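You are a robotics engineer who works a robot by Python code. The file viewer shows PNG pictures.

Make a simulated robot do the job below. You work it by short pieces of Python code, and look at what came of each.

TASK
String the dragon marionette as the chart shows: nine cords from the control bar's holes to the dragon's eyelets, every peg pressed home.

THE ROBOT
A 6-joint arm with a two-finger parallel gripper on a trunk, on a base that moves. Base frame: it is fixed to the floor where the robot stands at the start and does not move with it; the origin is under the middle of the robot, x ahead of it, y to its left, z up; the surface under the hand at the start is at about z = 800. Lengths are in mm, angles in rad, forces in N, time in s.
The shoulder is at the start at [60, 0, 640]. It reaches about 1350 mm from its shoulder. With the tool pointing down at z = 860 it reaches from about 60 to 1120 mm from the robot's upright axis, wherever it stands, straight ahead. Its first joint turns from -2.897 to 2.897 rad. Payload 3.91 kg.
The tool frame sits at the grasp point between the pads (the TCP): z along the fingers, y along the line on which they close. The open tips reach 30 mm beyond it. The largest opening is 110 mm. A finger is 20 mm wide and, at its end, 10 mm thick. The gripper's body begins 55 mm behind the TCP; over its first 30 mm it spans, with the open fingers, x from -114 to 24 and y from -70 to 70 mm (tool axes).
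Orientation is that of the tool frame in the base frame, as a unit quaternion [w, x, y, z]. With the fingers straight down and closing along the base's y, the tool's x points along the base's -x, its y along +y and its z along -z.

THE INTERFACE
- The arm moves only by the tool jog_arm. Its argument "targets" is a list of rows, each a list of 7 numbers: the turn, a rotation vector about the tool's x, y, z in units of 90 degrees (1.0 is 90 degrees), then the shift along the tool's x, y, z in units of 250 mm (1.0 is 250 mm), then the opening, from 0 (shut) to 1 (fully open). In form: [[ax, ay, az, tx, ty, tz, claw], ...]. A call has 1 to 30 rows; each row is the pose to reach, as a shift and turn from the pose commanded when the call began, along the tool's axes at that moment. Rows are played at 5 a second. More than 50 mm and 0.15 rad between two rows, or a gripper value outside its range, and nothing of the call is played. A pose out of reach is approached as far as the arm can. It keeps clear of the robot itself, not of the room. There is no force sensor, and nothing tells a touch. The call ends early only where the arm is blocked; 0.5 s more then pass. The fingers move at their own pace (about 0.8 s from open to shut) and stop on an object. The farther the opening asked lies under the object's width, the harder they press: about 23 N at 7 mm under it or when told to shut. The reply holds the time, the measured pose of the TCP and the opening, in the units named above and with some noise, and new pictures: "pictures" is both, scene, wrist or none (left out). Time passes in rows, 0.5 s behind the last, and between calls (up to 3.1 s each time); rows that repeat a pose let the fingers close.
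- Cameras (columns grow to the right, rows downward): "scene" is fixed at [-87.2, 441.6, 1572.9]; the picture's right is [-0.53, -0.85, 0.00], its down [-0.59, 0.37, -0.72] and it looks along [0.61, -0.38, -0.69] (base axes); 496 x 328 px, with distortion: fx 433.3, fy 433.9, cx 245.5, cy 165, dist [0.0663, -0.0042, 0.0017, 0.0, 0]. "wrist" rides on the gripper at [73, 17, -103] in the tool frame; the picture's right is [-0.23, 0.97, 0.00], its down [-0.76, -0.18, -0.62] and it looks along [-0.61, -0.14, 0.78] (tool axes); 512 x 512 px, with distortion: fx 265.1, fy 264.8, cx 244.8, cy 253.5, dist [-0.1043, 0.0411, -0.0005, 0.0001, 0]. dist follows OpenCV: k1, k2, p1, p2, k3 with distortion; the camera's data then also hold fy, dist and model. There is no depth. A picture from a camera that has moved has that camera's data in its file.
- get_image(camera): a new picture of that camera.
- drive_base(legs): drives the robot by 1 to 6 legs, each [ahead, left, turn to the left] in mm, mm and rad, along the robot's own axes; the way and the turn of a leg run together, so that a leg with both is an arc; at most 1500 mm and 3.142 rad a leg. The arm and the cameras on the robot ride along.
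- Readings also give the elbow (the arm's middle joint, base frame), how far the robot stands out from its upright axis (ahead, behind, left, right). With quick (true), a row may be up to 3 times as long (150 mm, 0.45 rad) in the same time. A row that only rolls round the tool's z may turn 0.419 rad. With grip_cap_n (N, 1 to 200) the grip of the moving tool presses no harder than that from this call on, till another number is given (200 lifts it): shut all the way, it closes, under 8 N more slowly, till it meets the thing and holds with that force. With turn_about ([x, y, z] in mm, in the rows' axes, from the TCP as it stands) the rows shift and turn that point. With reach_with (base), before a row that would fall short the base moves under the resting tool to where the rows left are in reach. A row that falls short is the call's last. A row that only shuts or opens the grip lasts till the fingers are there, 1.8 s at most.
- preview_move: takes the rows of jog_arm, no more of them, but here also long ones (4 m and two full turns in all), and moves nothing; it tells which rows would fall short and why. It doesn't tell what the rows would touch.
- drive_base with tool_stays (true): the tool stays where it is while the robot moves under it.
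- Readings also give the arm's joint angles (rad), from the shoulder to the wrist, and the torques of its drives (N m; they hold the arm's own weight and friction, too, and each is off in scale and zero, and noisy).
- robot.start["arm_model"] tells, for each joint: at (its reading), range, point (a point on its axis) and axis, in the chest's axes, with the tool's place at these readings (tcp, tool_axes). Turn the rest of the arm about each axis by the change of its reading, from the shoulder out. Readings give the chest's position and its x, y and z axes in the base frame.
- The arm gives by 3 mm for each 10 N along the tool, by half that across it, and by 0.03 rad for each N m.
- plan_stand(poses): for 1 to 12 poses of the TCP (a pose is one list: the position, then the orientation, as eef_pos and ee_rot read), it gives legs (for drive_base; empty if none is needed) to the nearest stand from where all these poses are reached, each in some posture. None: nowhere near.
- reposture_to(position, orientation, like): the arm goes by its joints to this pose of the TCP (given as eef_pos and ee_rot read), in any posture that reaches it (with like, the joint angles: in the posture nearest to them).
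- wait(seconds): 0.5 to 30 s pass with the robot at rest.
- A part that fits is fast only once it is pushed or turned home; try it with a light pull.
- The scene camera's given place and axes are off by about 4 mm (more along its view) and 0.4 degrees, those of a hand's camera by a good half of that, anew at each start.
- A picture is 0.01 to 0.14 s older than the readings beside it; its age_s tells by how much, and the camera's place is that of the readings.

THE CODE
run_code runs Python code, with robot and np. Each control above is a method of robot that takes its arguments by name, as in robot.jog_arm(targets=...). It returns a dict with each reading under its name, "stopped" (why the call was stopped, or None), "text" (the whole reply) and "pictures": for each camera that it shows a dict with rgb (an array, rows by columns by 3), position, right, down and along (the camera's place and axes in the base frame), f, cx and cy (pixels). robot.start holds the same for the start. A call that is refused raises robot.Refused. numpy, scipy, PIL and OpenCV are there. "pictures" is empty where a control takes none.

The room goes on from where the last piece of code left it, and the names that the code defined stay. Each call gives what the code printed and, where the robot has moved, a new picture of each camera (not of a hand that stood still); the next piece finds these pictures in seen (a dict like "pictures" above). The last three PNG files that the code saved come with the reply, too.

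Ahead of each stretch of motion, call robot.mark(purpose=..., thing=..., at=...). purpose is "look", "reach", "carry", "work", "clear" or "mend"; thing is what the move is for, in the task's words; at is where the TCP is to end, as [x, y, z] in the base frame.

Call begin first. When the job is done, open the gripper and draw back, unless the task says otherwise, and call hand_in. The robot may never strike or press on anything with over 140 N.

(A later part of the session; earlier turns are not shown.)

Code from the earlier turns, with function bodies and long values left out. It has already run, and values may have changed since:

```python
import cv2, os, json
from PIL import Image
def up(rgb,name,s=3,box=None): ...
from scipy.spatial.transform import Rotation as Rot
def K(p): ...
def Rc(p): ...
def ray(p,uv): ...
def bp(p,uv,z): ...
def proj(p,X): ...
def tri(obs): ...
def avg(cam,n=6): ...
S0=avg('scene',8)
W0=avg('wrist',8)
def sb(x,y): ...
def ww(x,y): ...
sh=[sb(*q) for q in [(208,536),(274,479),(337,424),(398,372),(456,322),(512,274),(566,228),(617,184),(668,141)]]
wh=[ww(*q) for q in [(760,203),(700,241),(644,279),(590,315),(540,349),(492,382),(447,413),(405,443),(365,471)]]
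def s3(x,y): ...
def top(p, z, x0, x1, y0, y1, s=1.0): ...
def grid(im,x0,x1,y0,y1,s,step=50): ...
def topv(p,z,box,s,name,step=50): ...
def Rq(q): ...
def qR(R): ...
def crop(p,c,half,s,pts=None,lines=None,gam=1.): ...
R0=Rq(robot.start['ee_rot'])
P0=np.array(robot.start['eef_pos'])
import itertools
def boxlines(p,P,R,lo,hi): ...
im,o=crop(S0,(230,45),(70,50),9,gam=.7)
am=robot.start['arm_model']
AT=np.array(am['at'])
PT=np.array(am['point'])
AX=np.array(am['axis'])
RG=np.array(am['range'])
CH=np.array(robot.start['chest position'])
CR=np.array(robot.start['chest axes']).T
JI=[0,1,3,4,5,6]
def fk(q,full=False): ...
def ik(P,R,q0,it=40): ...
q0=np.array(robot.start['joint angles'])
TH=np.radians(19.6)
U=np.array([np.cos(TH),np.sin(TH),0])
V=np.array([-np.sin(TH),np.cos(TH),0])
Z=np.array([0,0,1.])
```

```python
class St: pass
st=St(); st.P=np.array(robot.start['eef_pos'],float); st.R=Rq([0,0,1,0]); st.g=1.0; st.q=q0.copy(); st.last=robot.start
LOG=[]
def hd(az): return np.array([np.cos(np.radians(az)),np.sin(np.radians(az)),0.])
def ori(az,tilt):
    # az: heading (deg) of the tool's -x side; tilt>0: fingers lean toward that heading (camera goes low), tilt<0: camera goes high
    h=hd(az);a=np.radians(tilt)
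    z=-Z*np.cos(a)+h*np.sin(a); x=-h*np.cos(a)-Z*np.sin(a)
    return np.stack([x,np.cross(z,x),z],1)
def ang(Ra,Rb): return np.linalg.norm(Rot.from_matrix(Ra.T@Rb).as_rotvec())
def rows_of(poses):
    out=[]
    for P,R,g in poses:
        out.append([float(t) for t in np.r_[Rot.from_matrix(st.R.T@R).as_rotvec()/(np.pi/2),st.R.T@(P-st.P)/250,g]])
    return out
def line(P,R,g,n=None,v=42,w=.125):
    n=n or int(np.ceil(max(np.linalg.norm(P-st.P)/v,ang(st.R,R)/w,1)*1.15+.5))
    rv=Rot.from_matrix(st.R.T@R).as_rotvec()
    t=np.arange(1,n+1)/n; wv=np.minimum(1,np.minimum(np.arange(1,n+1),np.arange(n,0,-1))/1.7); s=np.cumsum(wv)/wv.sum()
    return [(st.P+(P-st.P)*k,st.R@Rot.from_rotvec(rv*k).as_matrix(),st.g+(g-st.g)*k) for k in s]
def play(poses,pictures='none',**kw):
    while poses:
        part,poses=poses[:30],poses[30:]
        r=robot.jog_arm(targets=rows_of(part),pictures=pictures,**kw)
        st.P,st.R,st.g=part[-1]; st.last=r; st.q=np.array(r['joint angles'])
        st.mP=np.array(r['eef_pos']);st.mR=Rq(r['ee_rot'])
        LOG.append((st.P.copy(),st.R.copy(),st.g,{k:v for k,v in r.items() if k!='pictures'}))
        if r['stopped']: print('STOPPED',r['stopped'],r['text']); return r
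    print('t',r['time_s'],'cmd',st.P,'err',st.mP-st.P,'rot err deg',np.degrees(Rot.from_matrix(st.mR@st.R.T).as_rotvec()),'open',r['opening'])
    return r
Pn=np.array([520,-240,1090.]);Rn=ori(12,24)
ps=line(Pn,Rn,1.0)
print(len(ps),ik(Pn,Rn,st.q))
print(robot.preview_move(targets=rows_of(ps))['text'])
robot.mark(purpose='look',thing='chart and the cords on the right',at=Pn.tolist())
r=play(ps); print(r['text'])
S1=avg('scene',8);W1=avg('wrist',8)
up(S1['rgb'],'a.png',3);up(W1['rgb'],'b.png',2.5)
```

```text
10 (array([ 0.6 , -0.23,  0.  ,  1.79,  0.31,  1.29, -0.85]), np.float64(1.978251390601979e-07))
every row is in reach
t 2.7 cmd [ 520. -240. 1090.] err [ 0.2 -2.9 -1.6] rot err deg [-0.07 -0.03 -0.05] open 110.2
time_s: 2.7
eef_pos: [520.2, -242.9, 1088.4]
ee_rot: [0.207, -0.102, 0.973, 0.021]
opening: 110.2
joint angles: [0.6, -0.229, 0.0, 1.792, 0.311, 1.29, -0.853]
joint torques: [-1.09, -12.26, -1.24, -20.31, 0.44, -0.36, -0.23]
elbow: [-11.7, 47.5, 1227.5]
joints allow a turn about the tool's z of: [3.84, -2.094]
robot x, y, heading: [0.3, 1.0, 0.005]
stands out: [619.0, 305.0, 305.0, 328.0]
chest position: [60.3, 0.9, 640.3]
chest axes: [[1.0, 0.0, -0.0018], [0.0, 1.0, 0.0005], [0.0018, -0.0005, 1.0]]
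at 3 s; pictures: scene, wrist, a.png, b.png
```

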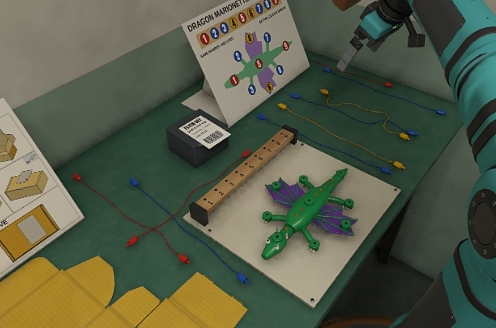

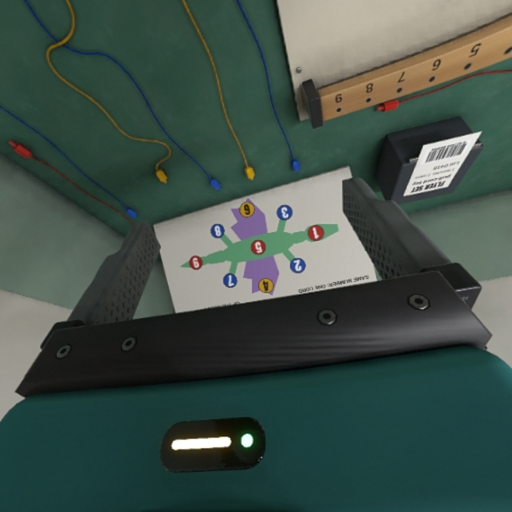

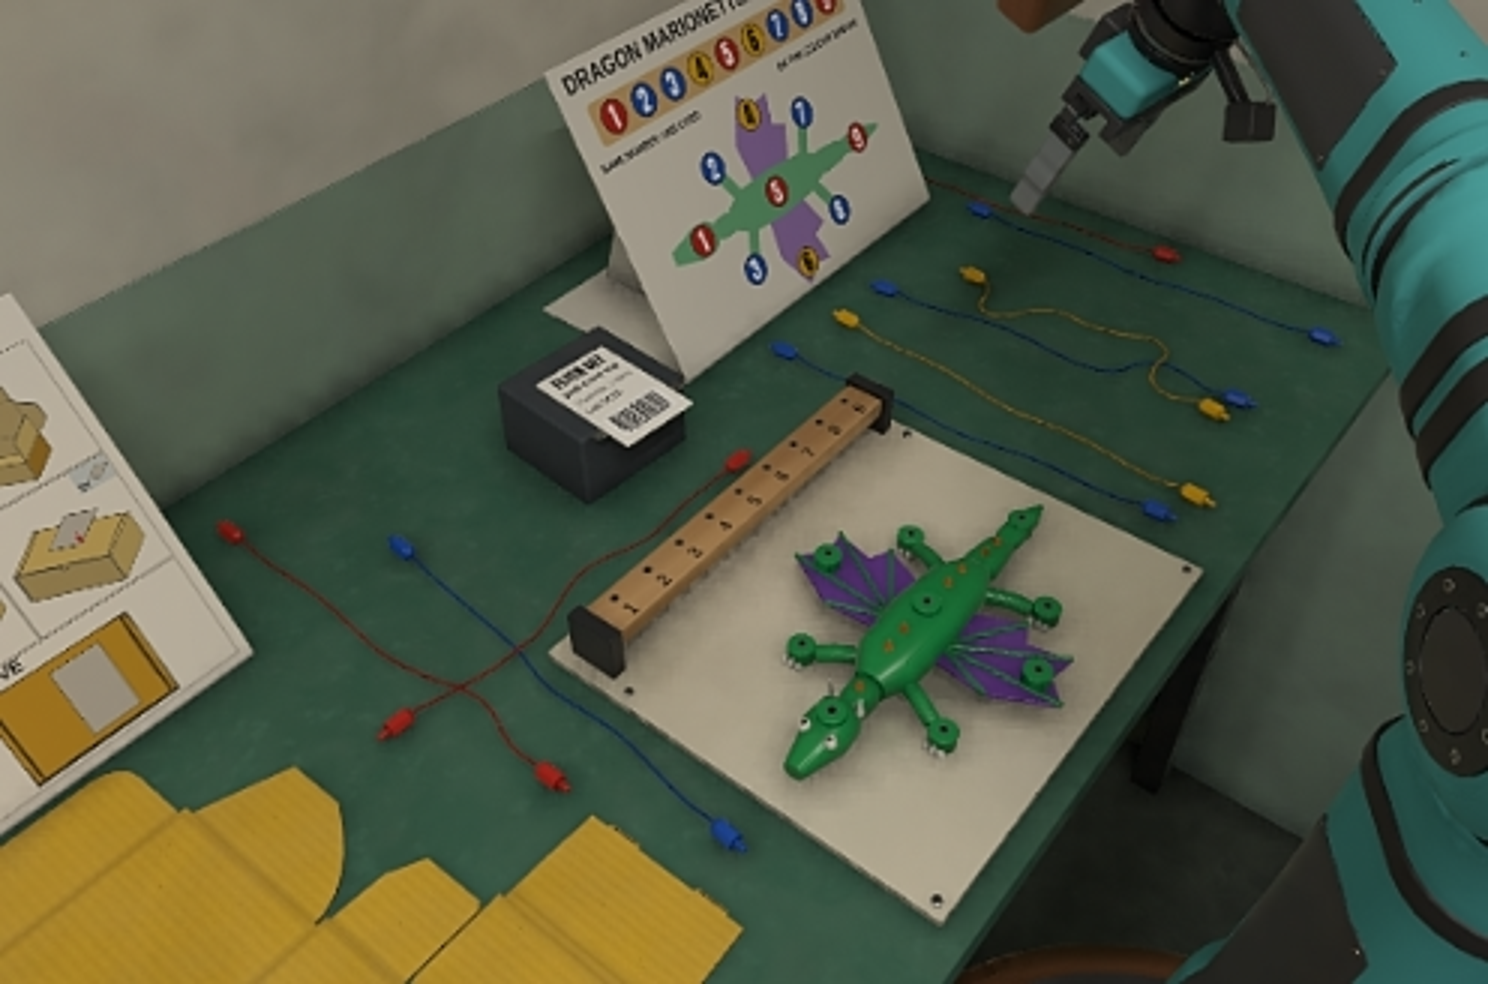

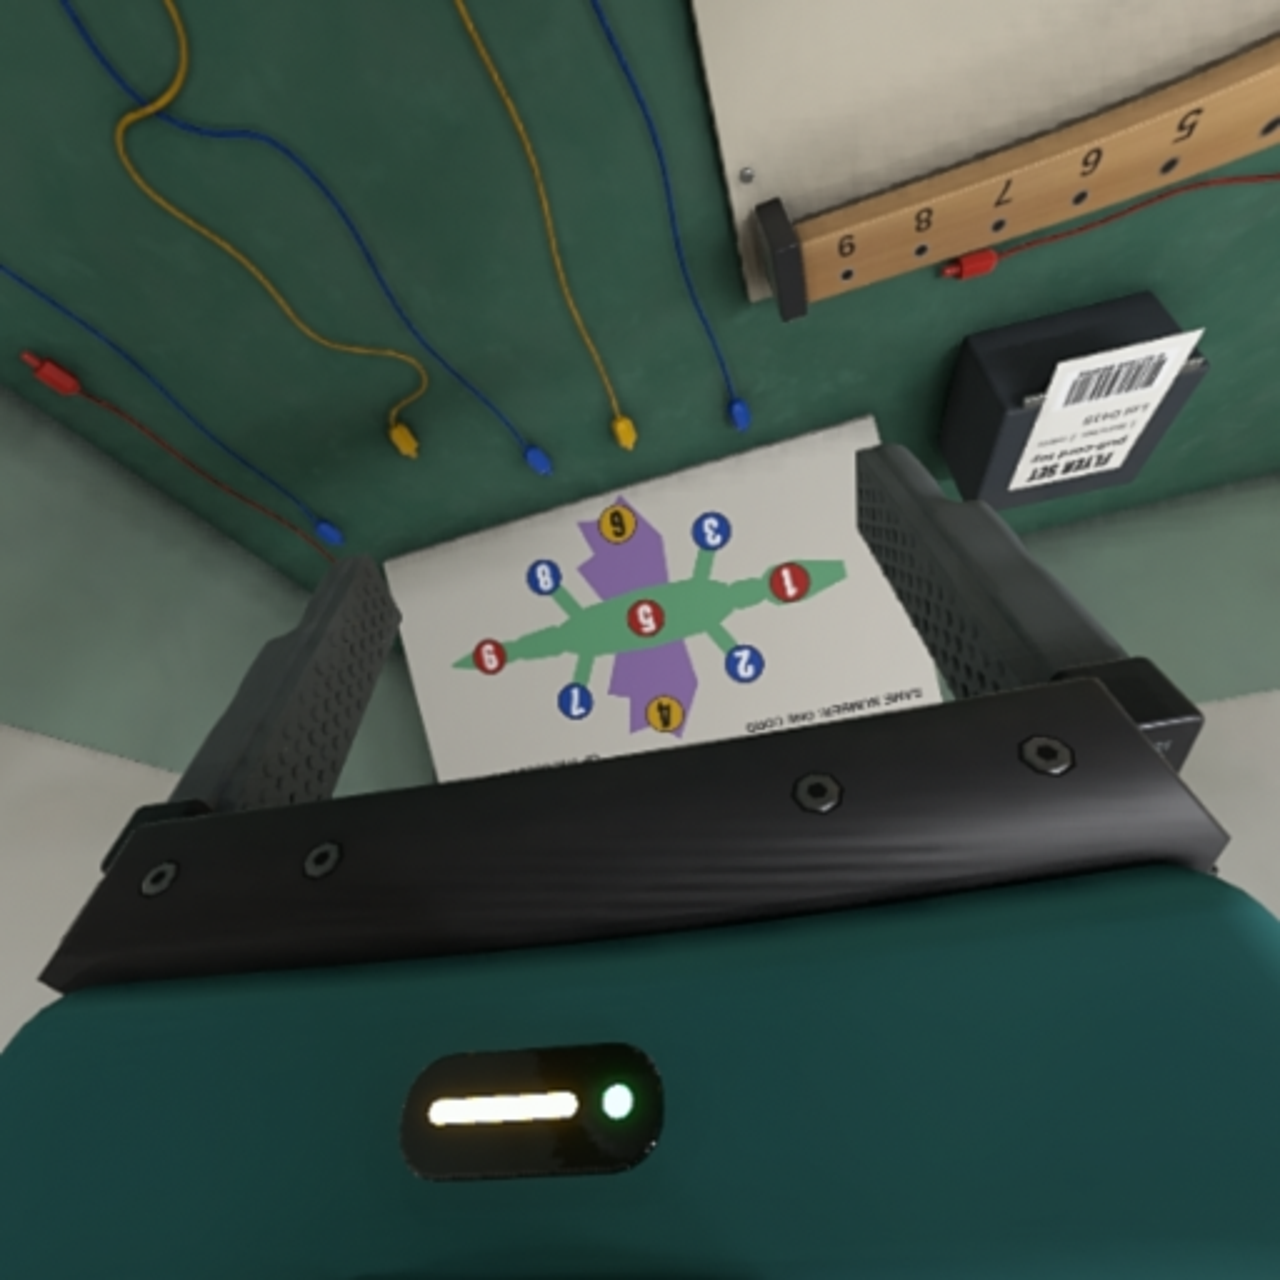

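```python
P1,R1=st.mP,st.mR
def toolplane(p,P,R,y,xr,zr,s):
    xs=np.arange(xr[0],xr[1],1/s);zs=np.arange(zr[0],zr[1],1/s)
    Zz,Xx=np.meshgrid(zs,xs,indexing='ij')
    Xw=P+np.stack([Xx,np.full_like(Xx,y),Zz],-1).reshape(-1,3)@R.T
    uv=proj(p,Xw).reshape(*Xx.shape,2).astype('f4')
    im=cv2.remap(p['rgb'],uv[...,0],uv[...,1],cv2.INTER_CUBIC); im=(255*(im/255.)**.6).astype(np.uint8); o=im.copy()
    for x in range(int(np.ceil(xr[0]/20)*20),xr[1],20):
        c=int((x-xr[0])*s);cv2.line(o,(c,0),(c,im.shape[0]),(255,255,255),1);cv2.putText(im,str(x),(c+2,12),0,.4,(255,255,0),1);cv2.putText(o,str(x),(c+2,12),0,.4,(255,255,0),1)
    for z in range(int(np.ceil(zr[0]/20)*20),zr[1],20):
        c=int((z-zr[0])*s);cv2.line(o,(0,c),(im.shape[1],c),(255,255,255),1);cv2.putText(im,str(z),(2,c-2),0,.4,(255,255,0),1);cv2.putText(o,str(z),(2,c-2),0,.4,(255,255,0),1)
    return cv2.addWeighted(im,.7,o,.3,0)
Image.fromarray(toolplane(S1,P1,R1,0,(-160,140),(-220,60),3.5)).save('a.png')
im,o=crop(S1,(380,38),(60,45),10,pts=[proj(S1,P1),proj(S1,P1+R1@[73,17,-103])],lines=boxlines(S1,P1,R1,[-114,-70,-85],[24,70,-55]),gam=.6)
Image.fromarray(im).save('b.png');print(o)
print(R1.T@(S1['position']-P1), R0.T@(S0['position']-P0))
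```

```text
(320, -7)
[ 215.71  794.79 -627.69] [ 626.61  353.65 -407.15]
at 3 s; pictures: a.png, b.png
```

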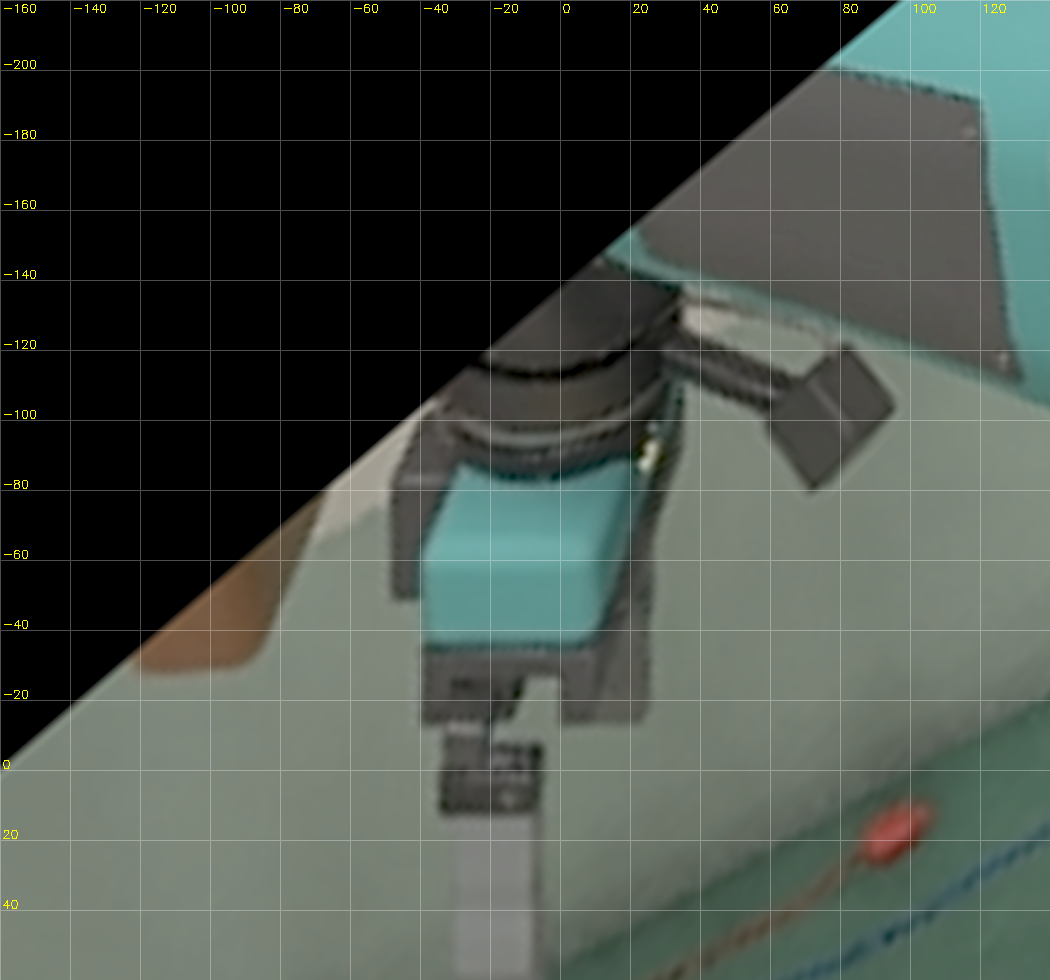

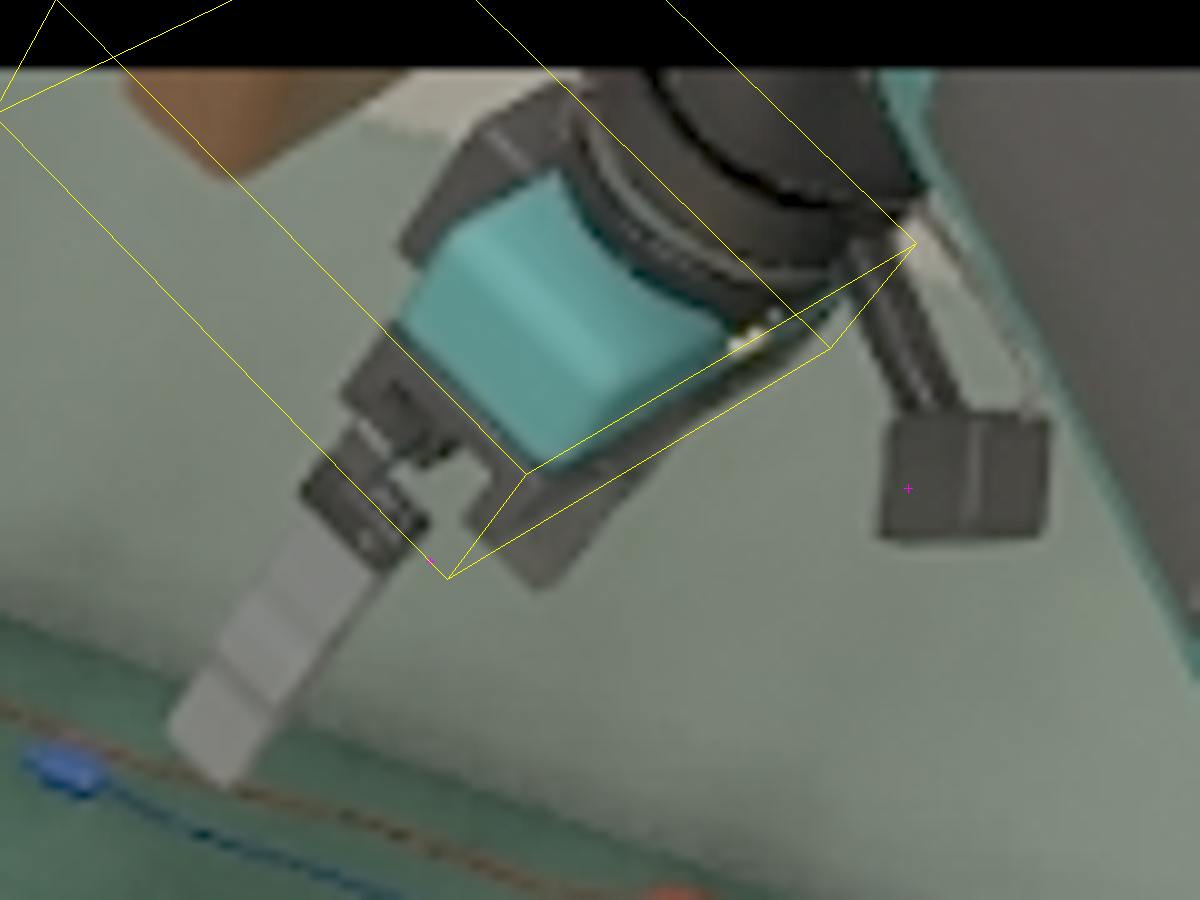

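```python
def intool(p,P,R):
    q=dict(p); q['position']=R.T@(p['position']-P)
    for k in ['right','down','along']: q[k]=R.T@p[k]
    return q
T0=intool(S0,P0,R0);T1=intool(S1,P1,R1)
c0=lambda x,y:np.array([160+(x+.5)/9-.5,-5+(y+.5)/9-.5]); c1=lambda x,y:np.array([320+(x+.5)/10-.5,-7+(y+.5)/10-.5])
print('brown',tri([(T0,c0(268,160)),(T1,c1(120,92))]))
print('fingertip',tri([(T0,c0(385,785)),(T1,c1(228,790))]))
print('body corner',tri([(T0,c0(425,410)),(T1,c1(465,522))]))
print('cam corner',tri([(T0,c0(685,272)),(T1,c1(965,545))]),tri([(T0,c0(682,205)),(T1,c1(980,415))]))
ims=[]
for c in [(418,59),(206,178),(211,80)]:
    ims.append(crop(W0,c,(20,20),10)[0])
for c in [(22,150),(388,106),(250,173)]:
    ims.append(crop(W1,c,(20,20),10)[0])
Image.fromarray(np.vstack([np.hstack(ims[:3]),np.hstack(ims[3:])])).save('a.png')
Image.fromarray(grid(top(W0,803,500,560,310,390,12),500,560,310,390,12,10)).save('b.png')
topv(S1,803,(200,1050,-700,450),1.3,'c.png')
```

```text
brown (array([-113.91,   17.33,  -40.63]), [array([-0.,  0.]), array([ 0., -0.])])
fingertip (array([11.06, 61.61, 30.13]), [array([-0.,  0.]), array([ 0., -0.])])
body corner (array([ 13.87,  47.82, -49.67]), [array([ 0.1, -0.3]), array([-0.2,  0.2])])
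cam corner (array([  91.93,   34.81, -109.64]), [array([ 1.1, -2.9]), array([-1.6,  2. ])]) (array([  75.84,   23.56, -117.21]), [array([ 2.1, -6.1]), array([-3.4,  4.3])])
at 3 s; pictures: a.png, b.png, c.png
```

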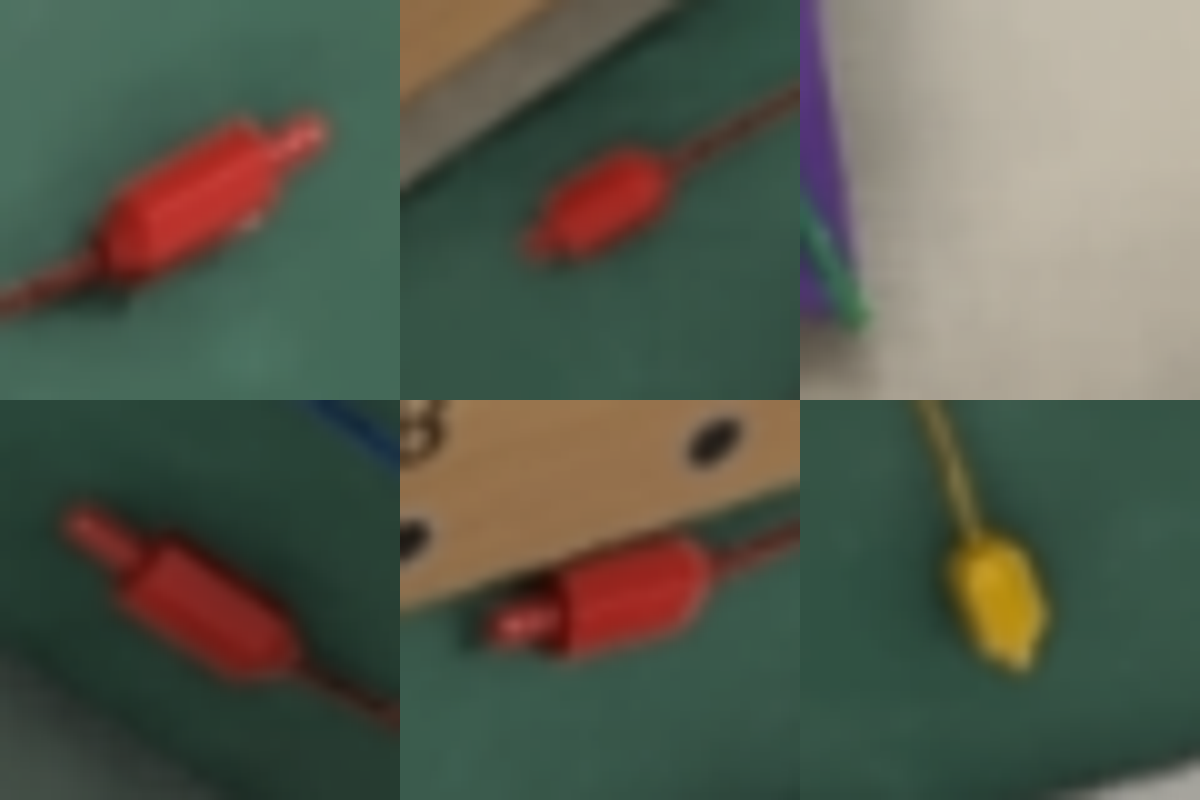

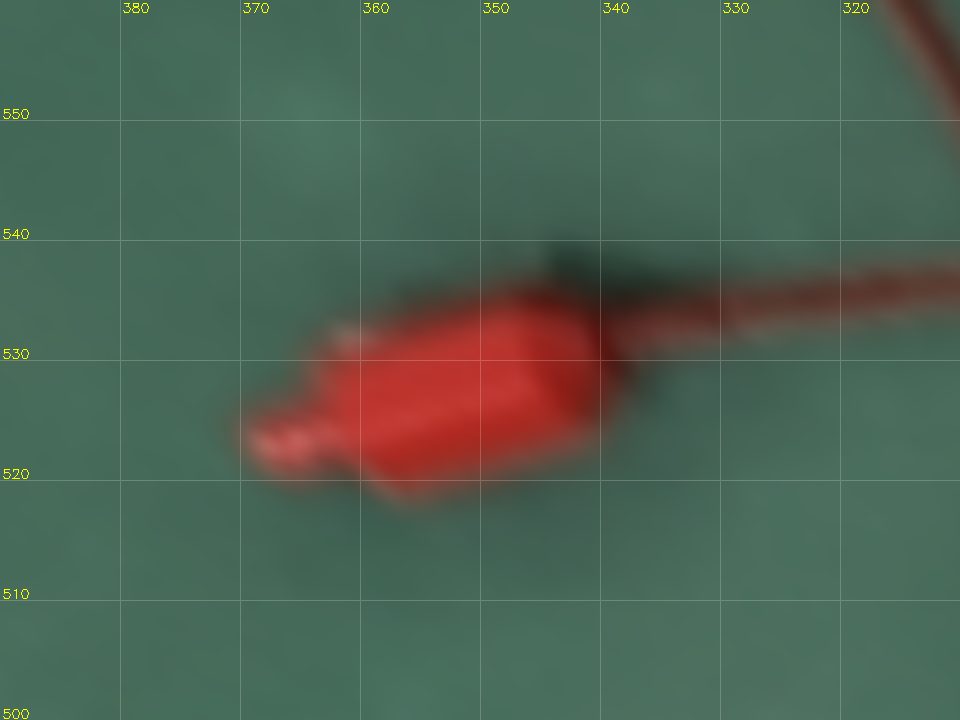

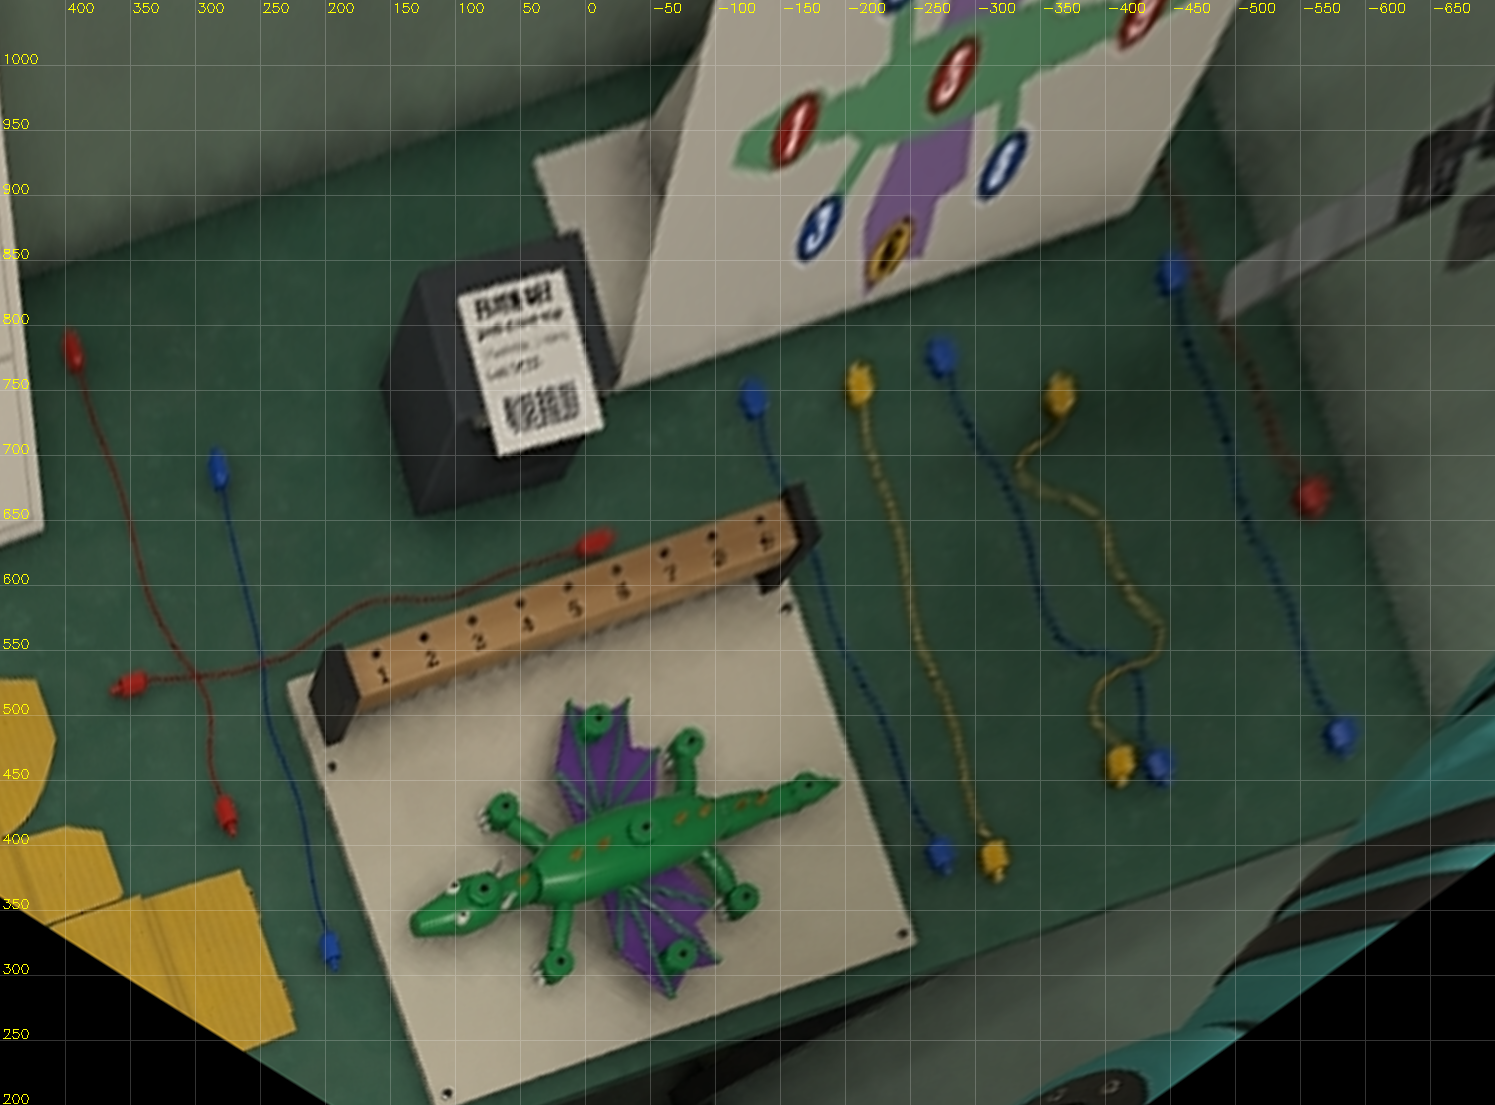

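```python
from scipy.optimize import least_squares
from scipy import ndimage as ndi
TF=np.stack([U,V,Z],1)   # table frame -> base
def T(u,v,z): return TF@np.array([u,v,z],float)
def toT(X): return np.asarray(X)@TF
VIEWS={}
def addview(name,p,P=None,R=None):
    p=dict(p); p['P']=P;p['R']=R; VIEWS[name]=p; return p
addview('S',dict(S1,rgb=((S0['rgb'].astype(int)+S1['rgb'])//2).astype(np.uint8)))
addview('W0',W0,P0,R0);addview('W1',W1,P1,R1)
print(R0.T@(W0['position']-P0),R1.T@(W1['position']-P1)); print((R0.T@Rc(W0)).round(4).tolist(),(R1.T@Rc(W1)).round(4).tolist())
def blob(p,uv,rad):
    # centre of a small dark spot near uv
    g=p['rgb'].astype(float)@[.35,.5,.15]; uv=np.array(uv,float)
    for it in range(6):
        h=int(np.ceil(rad*1.6))+1; x0,y0=int(round(uv[0])),int(round(uv[1]))
        ys,xs=np.mgrid[y0-h:y0+h+1,x0-h:x0+h+1]
        if ys.min()<0 or xs.min()<0 or ys.max()>=g.shape[0] or xs.max()>=g.shape[1]: return None
        a=g[ys,xs]; d=np.hypot(xs-uv[0],ys-uv[1])
        bg=np.percentile(a[(d>rad)&(d<rad*1.6+.5)],30); lo=a[d<rad].min()
        w=np.clip((lo+.75*(bg-lo)-a),0,None)*np.clip(rad*1.25+.5-d,0,1)
        if w.sum()<=0: return None
        uv=np.array([(w*xs).sum(),(w*ys).sum()])/w.sum()
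    return uv
OBS={}
for i in range(9):
    OBS[('S','H%d'%(i+1))]=blob(VIEWS['S'],sh[i],1.6); OBS[('W0','H%d'%(i+1))]=blob(W0,wh[i],2.2)
for n,a in [('H9',(847,274)),('H8',(921,250)),('H7',(998,225)),('H6',(1080,197)),('H5',(1170,165))]: OBS[('W1',n)]=blob(W1,ww(*a),3)
for n,a,b in [('E2',sb(583,626),ww(528,54)),('E4',sb(636,446),ww(450,199)),('E7',sb(801,406),ww(329,228)),('E9',sb(1022,374),ww(167,203)),('E5',sb(833,541),None),('E1',sb(643,761),None),('E3',sb(866,798),None),('E6',sb(1056,679),None),('E8',sb(1074,551),None)]:
    OBS[('S',n)]=blob(VIEWS['S'],a,1.6)
    if b is not None: OBS[('W0',n)]=blob(W0,b,2)
OBS[('W0','E5')]=ww(325,8)
for n,a,b in [('C1',(703,241),(789,581)),('C2',(712,167),(744,663)),('C3',(755,269),(711,530)),('C4',(749,115),(664,714)),('C6',(807,263),(617,524)),('C7',(801,113),(575,700)),('C8',(839,209),(543,577)),('C9',(857,137),(490,656)),('C5',(777,191),(645,619))]:
    OBS[('S',n)]=s3(*a);OBS[('W1',n)]=ww(*b)
OBS[('W0','C1')]=ww(479,737);OBS[('W0','C3')]=ww(426,699)
print({k:v for k,v in OBS.items() if v is None})
CP0=(R0.T@(W0['position']-P0)+R1.T@(W1['position']-P1))/2; CR0=Rot.from_matrix([R0.T@Rc(W0),R1.T@Rc(W1)]).mean().as_matrix()
CAL=dict(w=np.zeros(6),s=np.zeros(6),d={})
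def withpose(p,pos,R):
    q=dict(p);q['position']=pos;q['right'],q['down'],q['along']=R.T;return q
def rv(a): return Rot.from_rotvec(a).as_matrix()
def cam(p,w=None,s=None,d=None):
    if isinstance(p,str):
        if d is None: d=CAL['d'].get(p)
        p=VIEWS[p]
    if p.get('P') is None:
        s=CAL['s'] if s is None else s
        return withpose(p,p['position']+s[:3],rv(s[3:])@Rc(p))
    w=CAL['w'] if w is None else w; d=np.zeros(6) if d is None else d
    R=rv(d[3:])@Rc(p)@CR0.T; P=p['position']-Rc(p)@CR0.T@CP0+d[:3]
    return withpose(p,P+R@(CP0+w[:3]),R@rv(w[3:])@CR0)
PTS={}
def ba(sp=.4,sr=.001,verbose=True):
    obs={k:v for k,v in OBS.items() if v is not None}
    names=sorted({k[1] for k in obs}); names=[n for n in names if sum(k[1]==n for k in obs)>=2]
    obs={k:v for k,v in obs.items() if k[1] in names}
    vs=sorted({k[0] for k in obs if k[0]!='S'})
    for n in names:
        if n not in PTS: PTS[n]=tri([(cam(k[0]),v) for k,v in obs.items() if k[1]==n])[0]
    x0=np.r_[CAL['w'],CAL['s'],np.concatenate([CAL['d'].get(v,np.zeros(6)) for v in vs]),np.concatenate([PTS[n] for n in names])]
    o=12+6*len(vs); byv={v:[k[1] for k in obs if k[0]==v] for v in vs+['S']}
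    def f(x,det=False):
        X=x[o:].reshape(-1,3);res=[];D={}
        for v,ns in byv.items():
            if not ns: continue
            c=cam(v,x[:6],x[6:12],None if v=='S' else x[12+6*vs.index(v):18+6*vs.index(v)])
            e=proj(c,X[[names.index(n) for n in ns]])-np.array([obs[(v,n)] for n in ns]); D[v]=(ns,e)
            res.append((e/np.array([[.5 if n[0] in 'CX' else .2] for n in ns])).ravel())
        res+= [x[:3]/1.5,x[3:6]/.003,x[6:9]/4,x[9:12]/.005,(x[12:o].reshape(-1,6)/([sp]*3+[sr]*3)).ravel()]
        H=np.array([X[names.index('H%d'%i)] for i in range(1,10)])
        res+=[((H[2:]-2*H[1:-1]+H[:-2])/.03).ravel(),[(H[0,2]-H[8,2])/.2]]
        return D if det else np.concatenate(res)
    r=least_squares(f,x0,x_scale='jac',loss='soft_l1',f_scale=2);x=r.x
    CAL['w']=x[:6];CAL['s']=x[6:12]
    for i,v in enumerate(vs): CAL['d'][v]=x[12+6*i:18+6*i]
    for n,X in zip(names,x[o:].reshape(-1,3)): PTS[n]=X
    sd=np.sqrt(np.diag(np.linalg.inv(r.jac.T@r.jac)))
    if verbose:
        print('wrist',x[:3],np.degrees(x[3:6]),'sd',sd[:3],np.degrees(sd[3:6]),'scene',x[6:9],np.degrees(x[9:12]))
        for v,(ns,e) in f(x,True).items(): print(v,len(ns),'rms %.2f'%np.sqrt((e**2).mean()),'worst',ns[np.abs(e).max(1).argmax()],'%.2f'%np.abs(e).max(),*( [CAL['d'][v][:3],np.degrees(CAL['d'][v][3:])] if v!='S' else []))
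        for i,n in enumerate(names):
            if n[0] in 'E' or n in('H1','H5','H9'): print(n,PTS[n],toT(PTS[n]),sd[o+3*i:o+3*i+3])
ba()
print([toT(PTS[n]) for n in ['C1','C4','C6','C9']])
cS,cW0,cW1=cam('S'),cam('W0'),cam('W1')
for n,a in [('redL',[(cS,s3(399,722)),(cW0,ww(1043,148))]),('redR',[(cS,s3(737,461)),(cW0,ww(516,445)),(cW1,ww(978,263))]),('y1far',[(cS,s3(847,318)),(cW1,ww(624,432))]),('b2far',[(cS,s3(884,288)),(cW1,ww(537,460))]),('r3',[(cS,s3(1165,254)),(cW1,ww(58,378))]),
  ('chartL',[(cS,s3(686,382)),(cW1,ww(872,416)),(cW0,ww(541,586))]),('chartR',[(cS,s3(929,198)),(cW1,ww(385,562))]),('screw',[(cS,sb(794,207)),(cW1,ww(747,175)),(cW0,ww(302,427))]),
  ('boardcorner',[(cS,sb(78,647)),(cW0,ww(838,201))]),('label1',[(cS,s3(630,447)),(cW0,ww(666,449)),(cW1,ww(1204,328))]),('label2',[(cS,s3(692,403)),(cW0,ww(560,497)),(cW1,ww(1058,361))]),('label3',[(cS,s3(536,377)),(cW0,ww(734,587)),(cW1,ww(1128,478))]),
  ('boxNL',[(cS,s3(587,502)),(cW0,ww(706,437)),(cW1,ww(1150,293))]),('boxFLtop',[(cS,s3(499,377)),(cW0,ww(773,594))]),('boxFRtop',[(cS,s3(598,326)),(cW0,ww(633,653))]),('boxNR',[(cS,s3(685,436)),(cW1,ww(968,337))]),
  ('cap',[(cS,sb(690,87)),(cW1,ww(782,320))]),('signcorner',[(cS,s3(251,654)),(cW0,ww(1114,340))])]:
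    X,e=tri(a);print(n,toT(X),np.abs(e).max())
```

```text
[  71.97   16.44 -102.86] [  72.19   17.48 -102.36]
[[-0.2289, -0.7612, -0.6068], [0.9734, -0.1796, -0.142], [-0.001, -0.6232, 0.7821]] [[-0.2256, -0.7617, -0.6074], [0.9743, -0.1755, -0.1418], [0.0014, -0.6237, 0.7817]]
{}
wrist [ 0.15 -0.23  0.13] [-0.02  0.15  0.04] sd [1.32 1.4  1.27] [0.1  0.16 0.11] scene [ 0.81  0.34 -1.67] [ 0.05 -0.33 -0.15]
W0 16 rms 0.08 worst C1 0.27 [-0.07  0.04 -0.01] [-0.    0.02  0.01]
W1 14 rms 0.10 worst C6 0.30 [ 0.07 -0.04  0.03] [ 0.01  0.   -0.01]
S 23 rms 0.12 worst C6 0.45
E2 [421.55  70.5  823.87] [420.78 -74.99 823.87] [1.71 1.56 1.75]
E4 [474.19  10.6  840.73] [ 450.28 -149.08  840.73] [1.61 1.55 1.82]
E5 [386.29 -15.79 852.96] [ 358.61 -144.45  852.96] [1.67 1.57 1.73]
E7 [470.18 -69.02 823.32] [ 419.78 -222.74  823.32] [1.63 1.62 1.9 ]
E9 [ 433.98 -153.77  826.82] [ 357.25 -290.44  826.82] [1.66 1.74 1.95]
H1 [514.39 176.76 849.6 ] [543.88  -6.03 849.6 ] [1.58 1.57 1.65]
H5 [562.85  37.49 849.61] [ 542.81 -153.49  849.61] [1.49 1.52 1.65]
H9 [ 611.3  -101.77  849.61] [ 541.74 -300.93  849.61] [1.48 1.52 1.65]
[array([ 752.48, -365.68,  895.71]), array([ 789.71, -483.93,  964.22]), array([ 714.54, -483.95,  826.64]), array([ 749.52, -617.64,  896.74])]
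redL [611.51 151.77 809.65] 0.1
redR [ 594.13 -216.61  809.71] 0.2
y1far [ 640.02 -450.7   808.51] 0.1
b2far [ 641.58 -519.19  806.29] 0.1
r3 [ 445.72 -753.22  804.19] 0.7
chartL [ 704.97 -277.86  804.1 ] 0.5
chartR [ 698.67 -694.82  806.66] 0.0
screw [ 496.56 -337.3   811.03] 0.2
boardcorner [573.89  39.64 806.97] 0.5
label1 [ 628.03 -117.94  876.08] 0.9
label2 [ 622.07 -192.46  874.92] 0.4
label3 [ 738.47 -126.59  888.28] 0.8
boxNL [665.14 -99.96 804.48] 0.5
boxFLtop [ 757.69 -104.78  890.72] 0.7
boxFRtop [ 755.51 -219.83  879.75] 0.3
boxNR [ 652.12 -215.21  807.4 ] 0.3
cap [ 555.04 -336.53  851.13] 0.2
signcorner [752.24 175.32 803.64] 0.2
at 3 s; pictures: none, as the robot has not moved
```

```python
ZT=803.;LB=20.;RB=6.2;LP=10.
AZ0=19.6
def oriT(az,tilt): return ori(az+AZ0,tilt)
def hT(az): return hd(az+AZ0)
def graspB(C,az,al,h=.8,back=1.5):
    R=oriT(az,al); A=np.array([C[0],C[1],ZT+h])+hT(az)*(LB/2-back-20*np.cos(np.radians(al)))
    return A-R@[10,0,30],R
def armclear(q):
    p,r,pts,axs=fk(q,True); a,b=pts[1],pts[3]
    s=np.linspace(0,1,60)[:,None]; X=toT(a+(b-a)*s)
    d=np.hypot(np.clip(200-X[:,0],0,None),np.clip(np.abs(X[:,2]-785)-20,0,None))
    return d.min()
def chk(poses,q=None):
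    q=st.q if q is None else q; mg=9;ac=999;dq=0
    for P,R,g in poses:
        q2,e=ik(P,R,q); dq=max(dq,np.abs(q2-q).max());q=q2
        m=np.minimum(q-RG[:,0],RG[:,1]-q)[JI].min(); mg=min(mg,m if e<1e-3 else -9); ac=min(ac,armclear(q))
    return 'q',q,'limit margin %.2f, upper arm axis to table %.0f, max dq %.2f'%(mg,ac,dq)
cS,cW1=cam('S'),cam('W1')
Image.fromarray(grid(top(cW1,809,700,800,-260,-160,8),700,800,-260,-160,8,10)).save('c.png')
C=T(640,-451,809);Pg,Rg=graspB(C,-9,50)
Ph=Pg+Z*62-hT(-9)*12
ps=line(Ph,Rg,.33); print(len(ps),chk(ps),armclear(st.q))
robot.mark(purpose='reach',thing='far peg of a yellow cord',at=Pg.tolist())
r=play(ps)
S2=avg('scene',6);W2=addview('W2',avg('wrist',6),st.mP,st.mR)
up(S2['rgb'],'a.png',3);up(W2['rgb'],'b.png',2.5)
```

```text
9 ('q', array([ 0.45,  0.02,  0.  ,  2.03,  1.  ,  0.57, -1.36]), 'limit margin 0.54, upper arm axis to table 133, max dq 0.14') 154.3280893873519
t 5.2 cmd [ 721.86 -216.23  892.74] err [ 0.94 -0.57  2.56] rot err deg [-0.09  0.21 -0.12] open 36.0
at 5 s; pictures: scene, wrist, c.png, a.png, b.png
```

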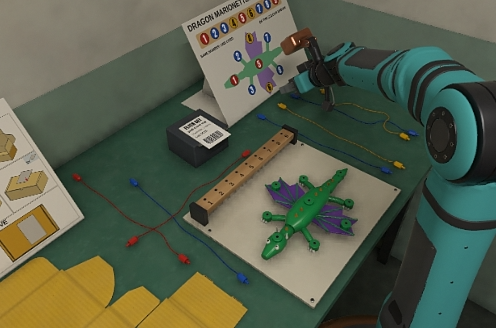

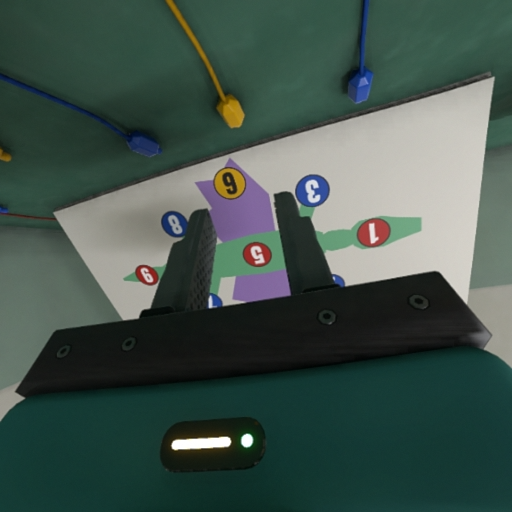

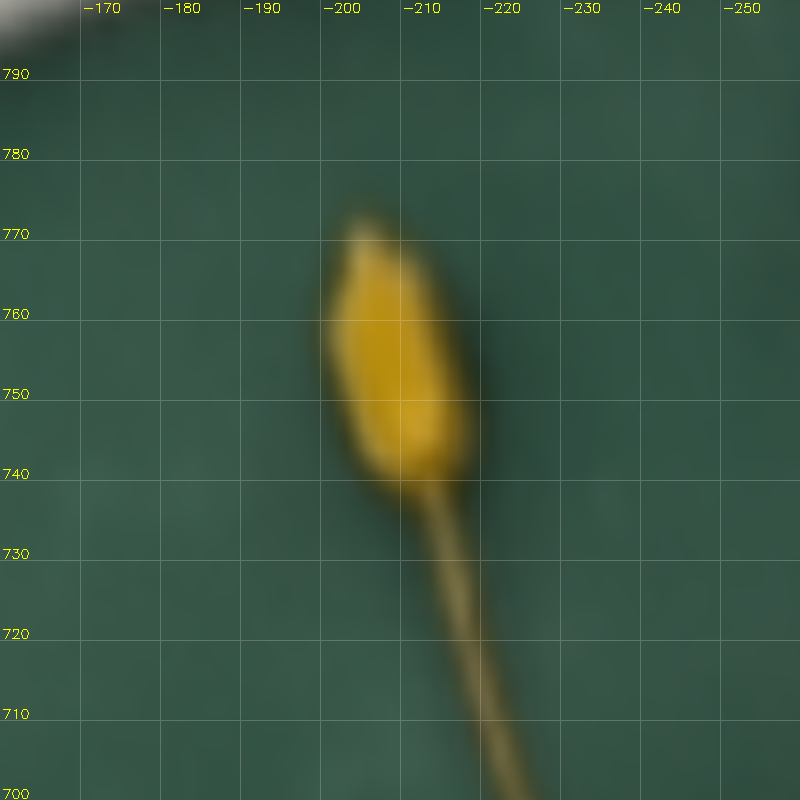

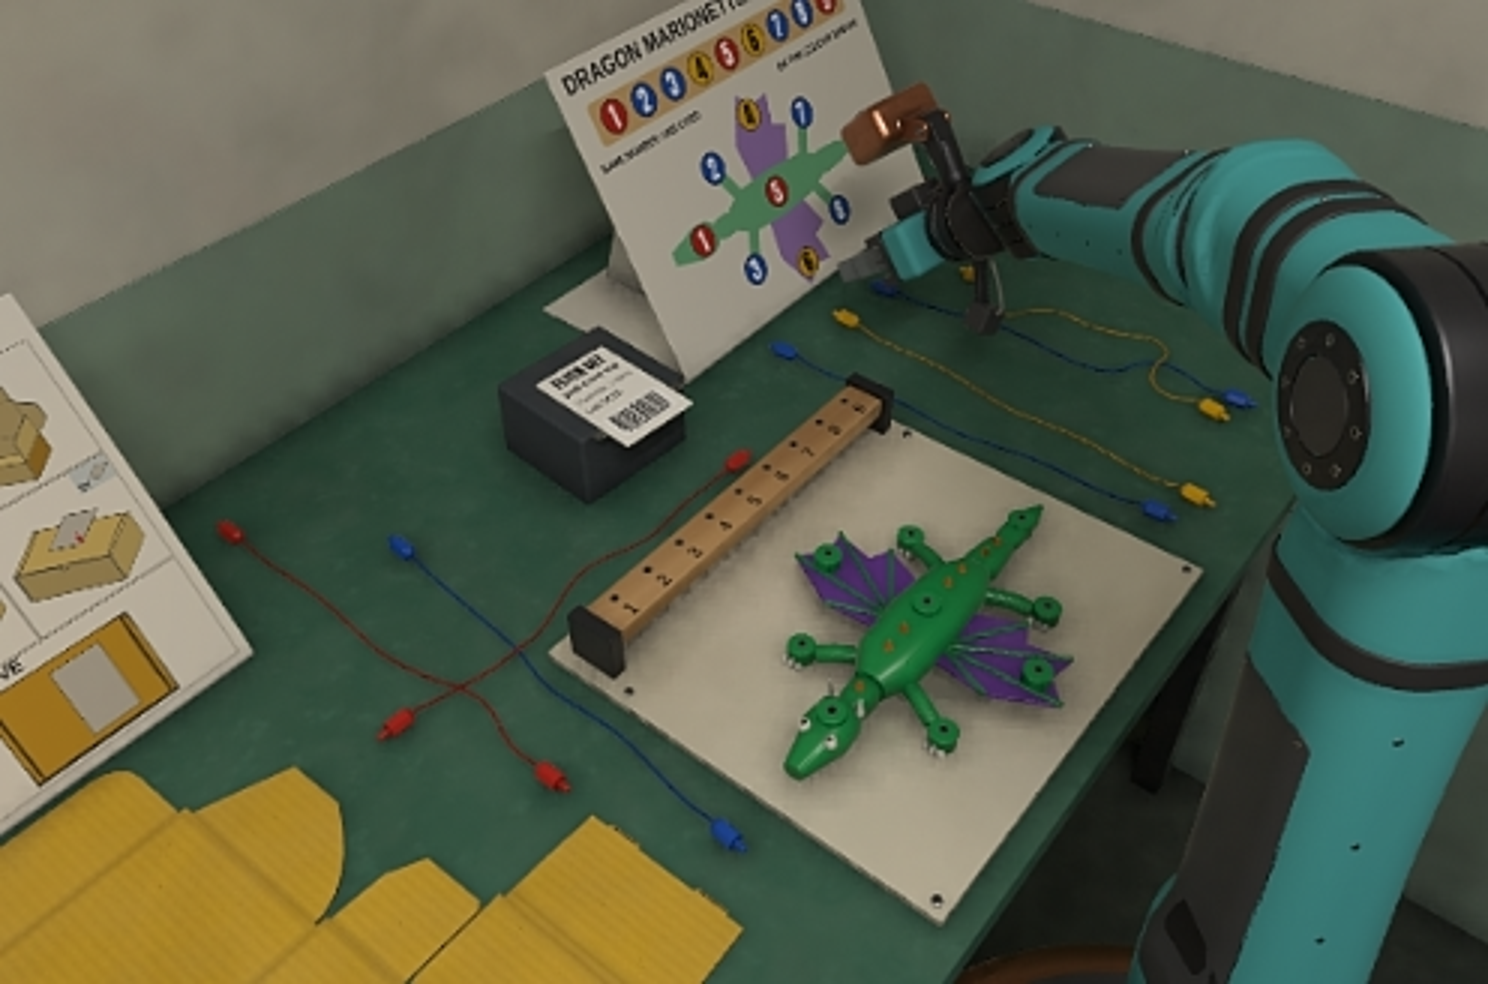

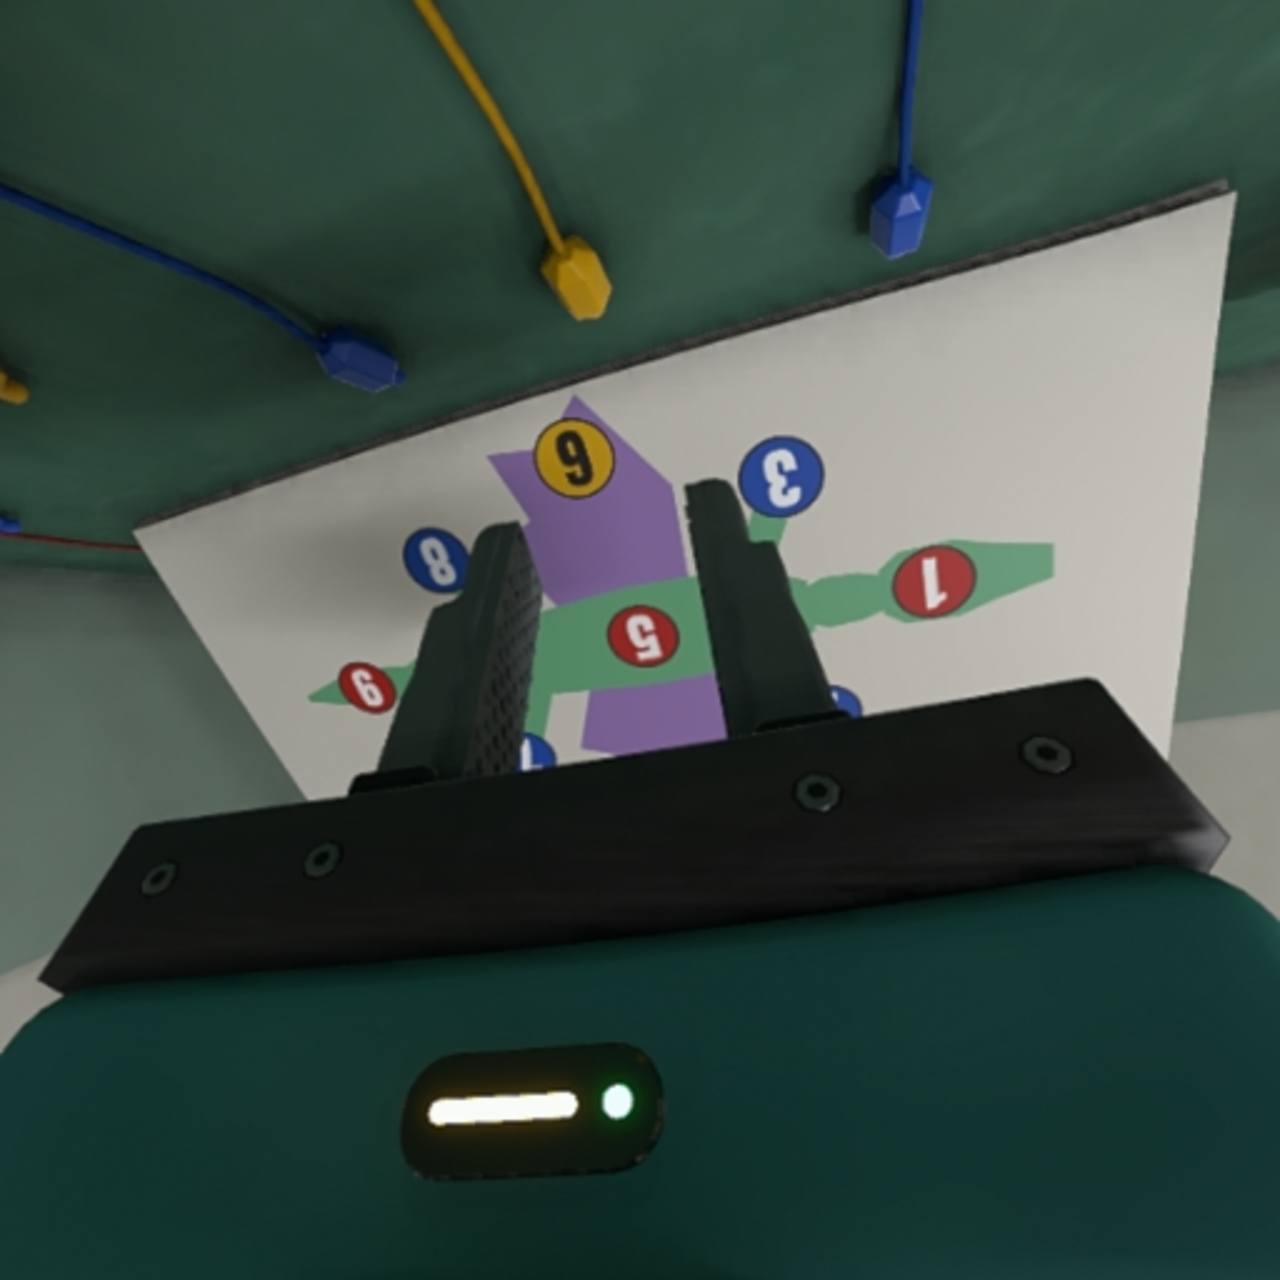

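```python
def rd(t=.5,show=True):
    r=robot.wait(seconds=t); st.last=r; st.q=np.array(r['joint angles']); st.mP=np.array(r['eef_pos']);st.mR=Rq(r['ee_rot'])
    if show: print('t',r['time_s'],'err',st.mP-st.P,np.degrees(Rot.from_matrix(st.mR@st.R.T).as_rotvec()),r['opening'],r['joint torques'],'fk-meas',fk(st.q)[0]-st.mP)
    return r
print(st.last['text']); print(W2['position'])
p=robot.get_image(camera='wrist')['pictures']['wrist'];print(p['position'],p['along'].tolist())
for i in range(2):
    r=rd(); p=robot.get_image(camera='wrist')['pictures']['wrist'];print(p['position'],p['along'].tolist(),r['chest position'],r['joint angles'])
W2b=avg('wrist',6)
print('shift',cv2.phaseCorrelate(W2['rgb'][20:190,100:400,1].astype('f4'),W2b['rgb'][20:190,100:400,1].astype('f4')))
P2,R2=W2['P'],W2['R'];cS2=cam(S2)
L=boxlines(cS2,P2,R2,[-114,-60,-68],[-86,17,-41])+boxlines(cS2,P2,R2,[-24,-50,-105],[24,50,-52])
im,o=crop(S2,(318,72),(50,48),9,pts=[proj(cS2,P2),proj(cS2,P2+R2@[73,17,-103]),proj(cS2,P2+R2@[0,0,-205])],lines=L,gam=.6)
im2,o=crop(S2,(318,72),(50,48),9,gam=.6);print(o)
Image.fromarray(np.hstack([im,im2])).save('a.png')
Image.fromarray(np.hstack([crop(W2b,c,(28,28),10,gam=.8)[0] for c in [(230,110),(360,85),(143,143)]])).save('b.png')
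print(R2.T@(S2['position']-P2))
```

```text
time_s: 5.2
eef_pos: [722.8, -216.8, 895.3]
ee_rot: [0.419, -0.083, 0.903, 0.038]
opening: 36.0
joint angles: [0.45, 0.009, 0.0, 2.026, 0.986, 0.572, -1.347]
joint torques: [-0.59, -23.61, -1.03, -19.68, 0.35, -0.15, -0.13]
elbow: [106.0, -21.5, 1230.7]
joints allow a turn about the tool's z of: [4.363, -1.571]
robot x, y, heading: [0.3, 1.0, 0.005]
stands out: [770.0, 305.0, 305.0, 314.0]
chest position: [62.0, -0.6, 638.5]
chest axes: [[1.0, 0.0, -0.0028], [0.0, 1.0, 0.0009], [0.0028, -0.0009, 1.0]]
[ 595.3 -221.4  905.2]
[ 595.3 -221.4  905.2] [0.9982, 0.0423, -0.0416]
t 5.7 err [ 1.14 -0.67  2.36] [-0.19  0.09 -0.17] 36.0 [-0.78, -24.08, -1.24, -19.6, 0.46, -0.12, -0.27] fk-meas [-3.51  2.31  2.88]
[ 595.5 -221.6  904.8] [0.9982, 0.0428, -0.0407] [62.0, -0.6, 638.5] [0.45, 0.009, 0.0, 2.026, 0.99, 0.572, -1.349]
t 6.2 err [ 1.14 -0.67  2.46] [-0.19  0.09 -0.17] 36.0 [-0.72, -24.29, -0.65, -19.69, 0.58, -0.13, -0.26] fk-meas [-3.64  2.24  2.62]
[ 595.5 -221.6  904.9] [0.9982, 0.0429, -0.0408] [62.0, -0.7, 638.5] [0.45, 0.009, 0.0, 2.026, 0.988, 0.572, -1.349]
shift ((0.21754645005728435, 0.011187327714850426), 1.0011232910509462)
(268, 24)
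[ -80.94  794.11 -954.77]
at 6 s; pictures: scene, wrist, a.png, b.png
```

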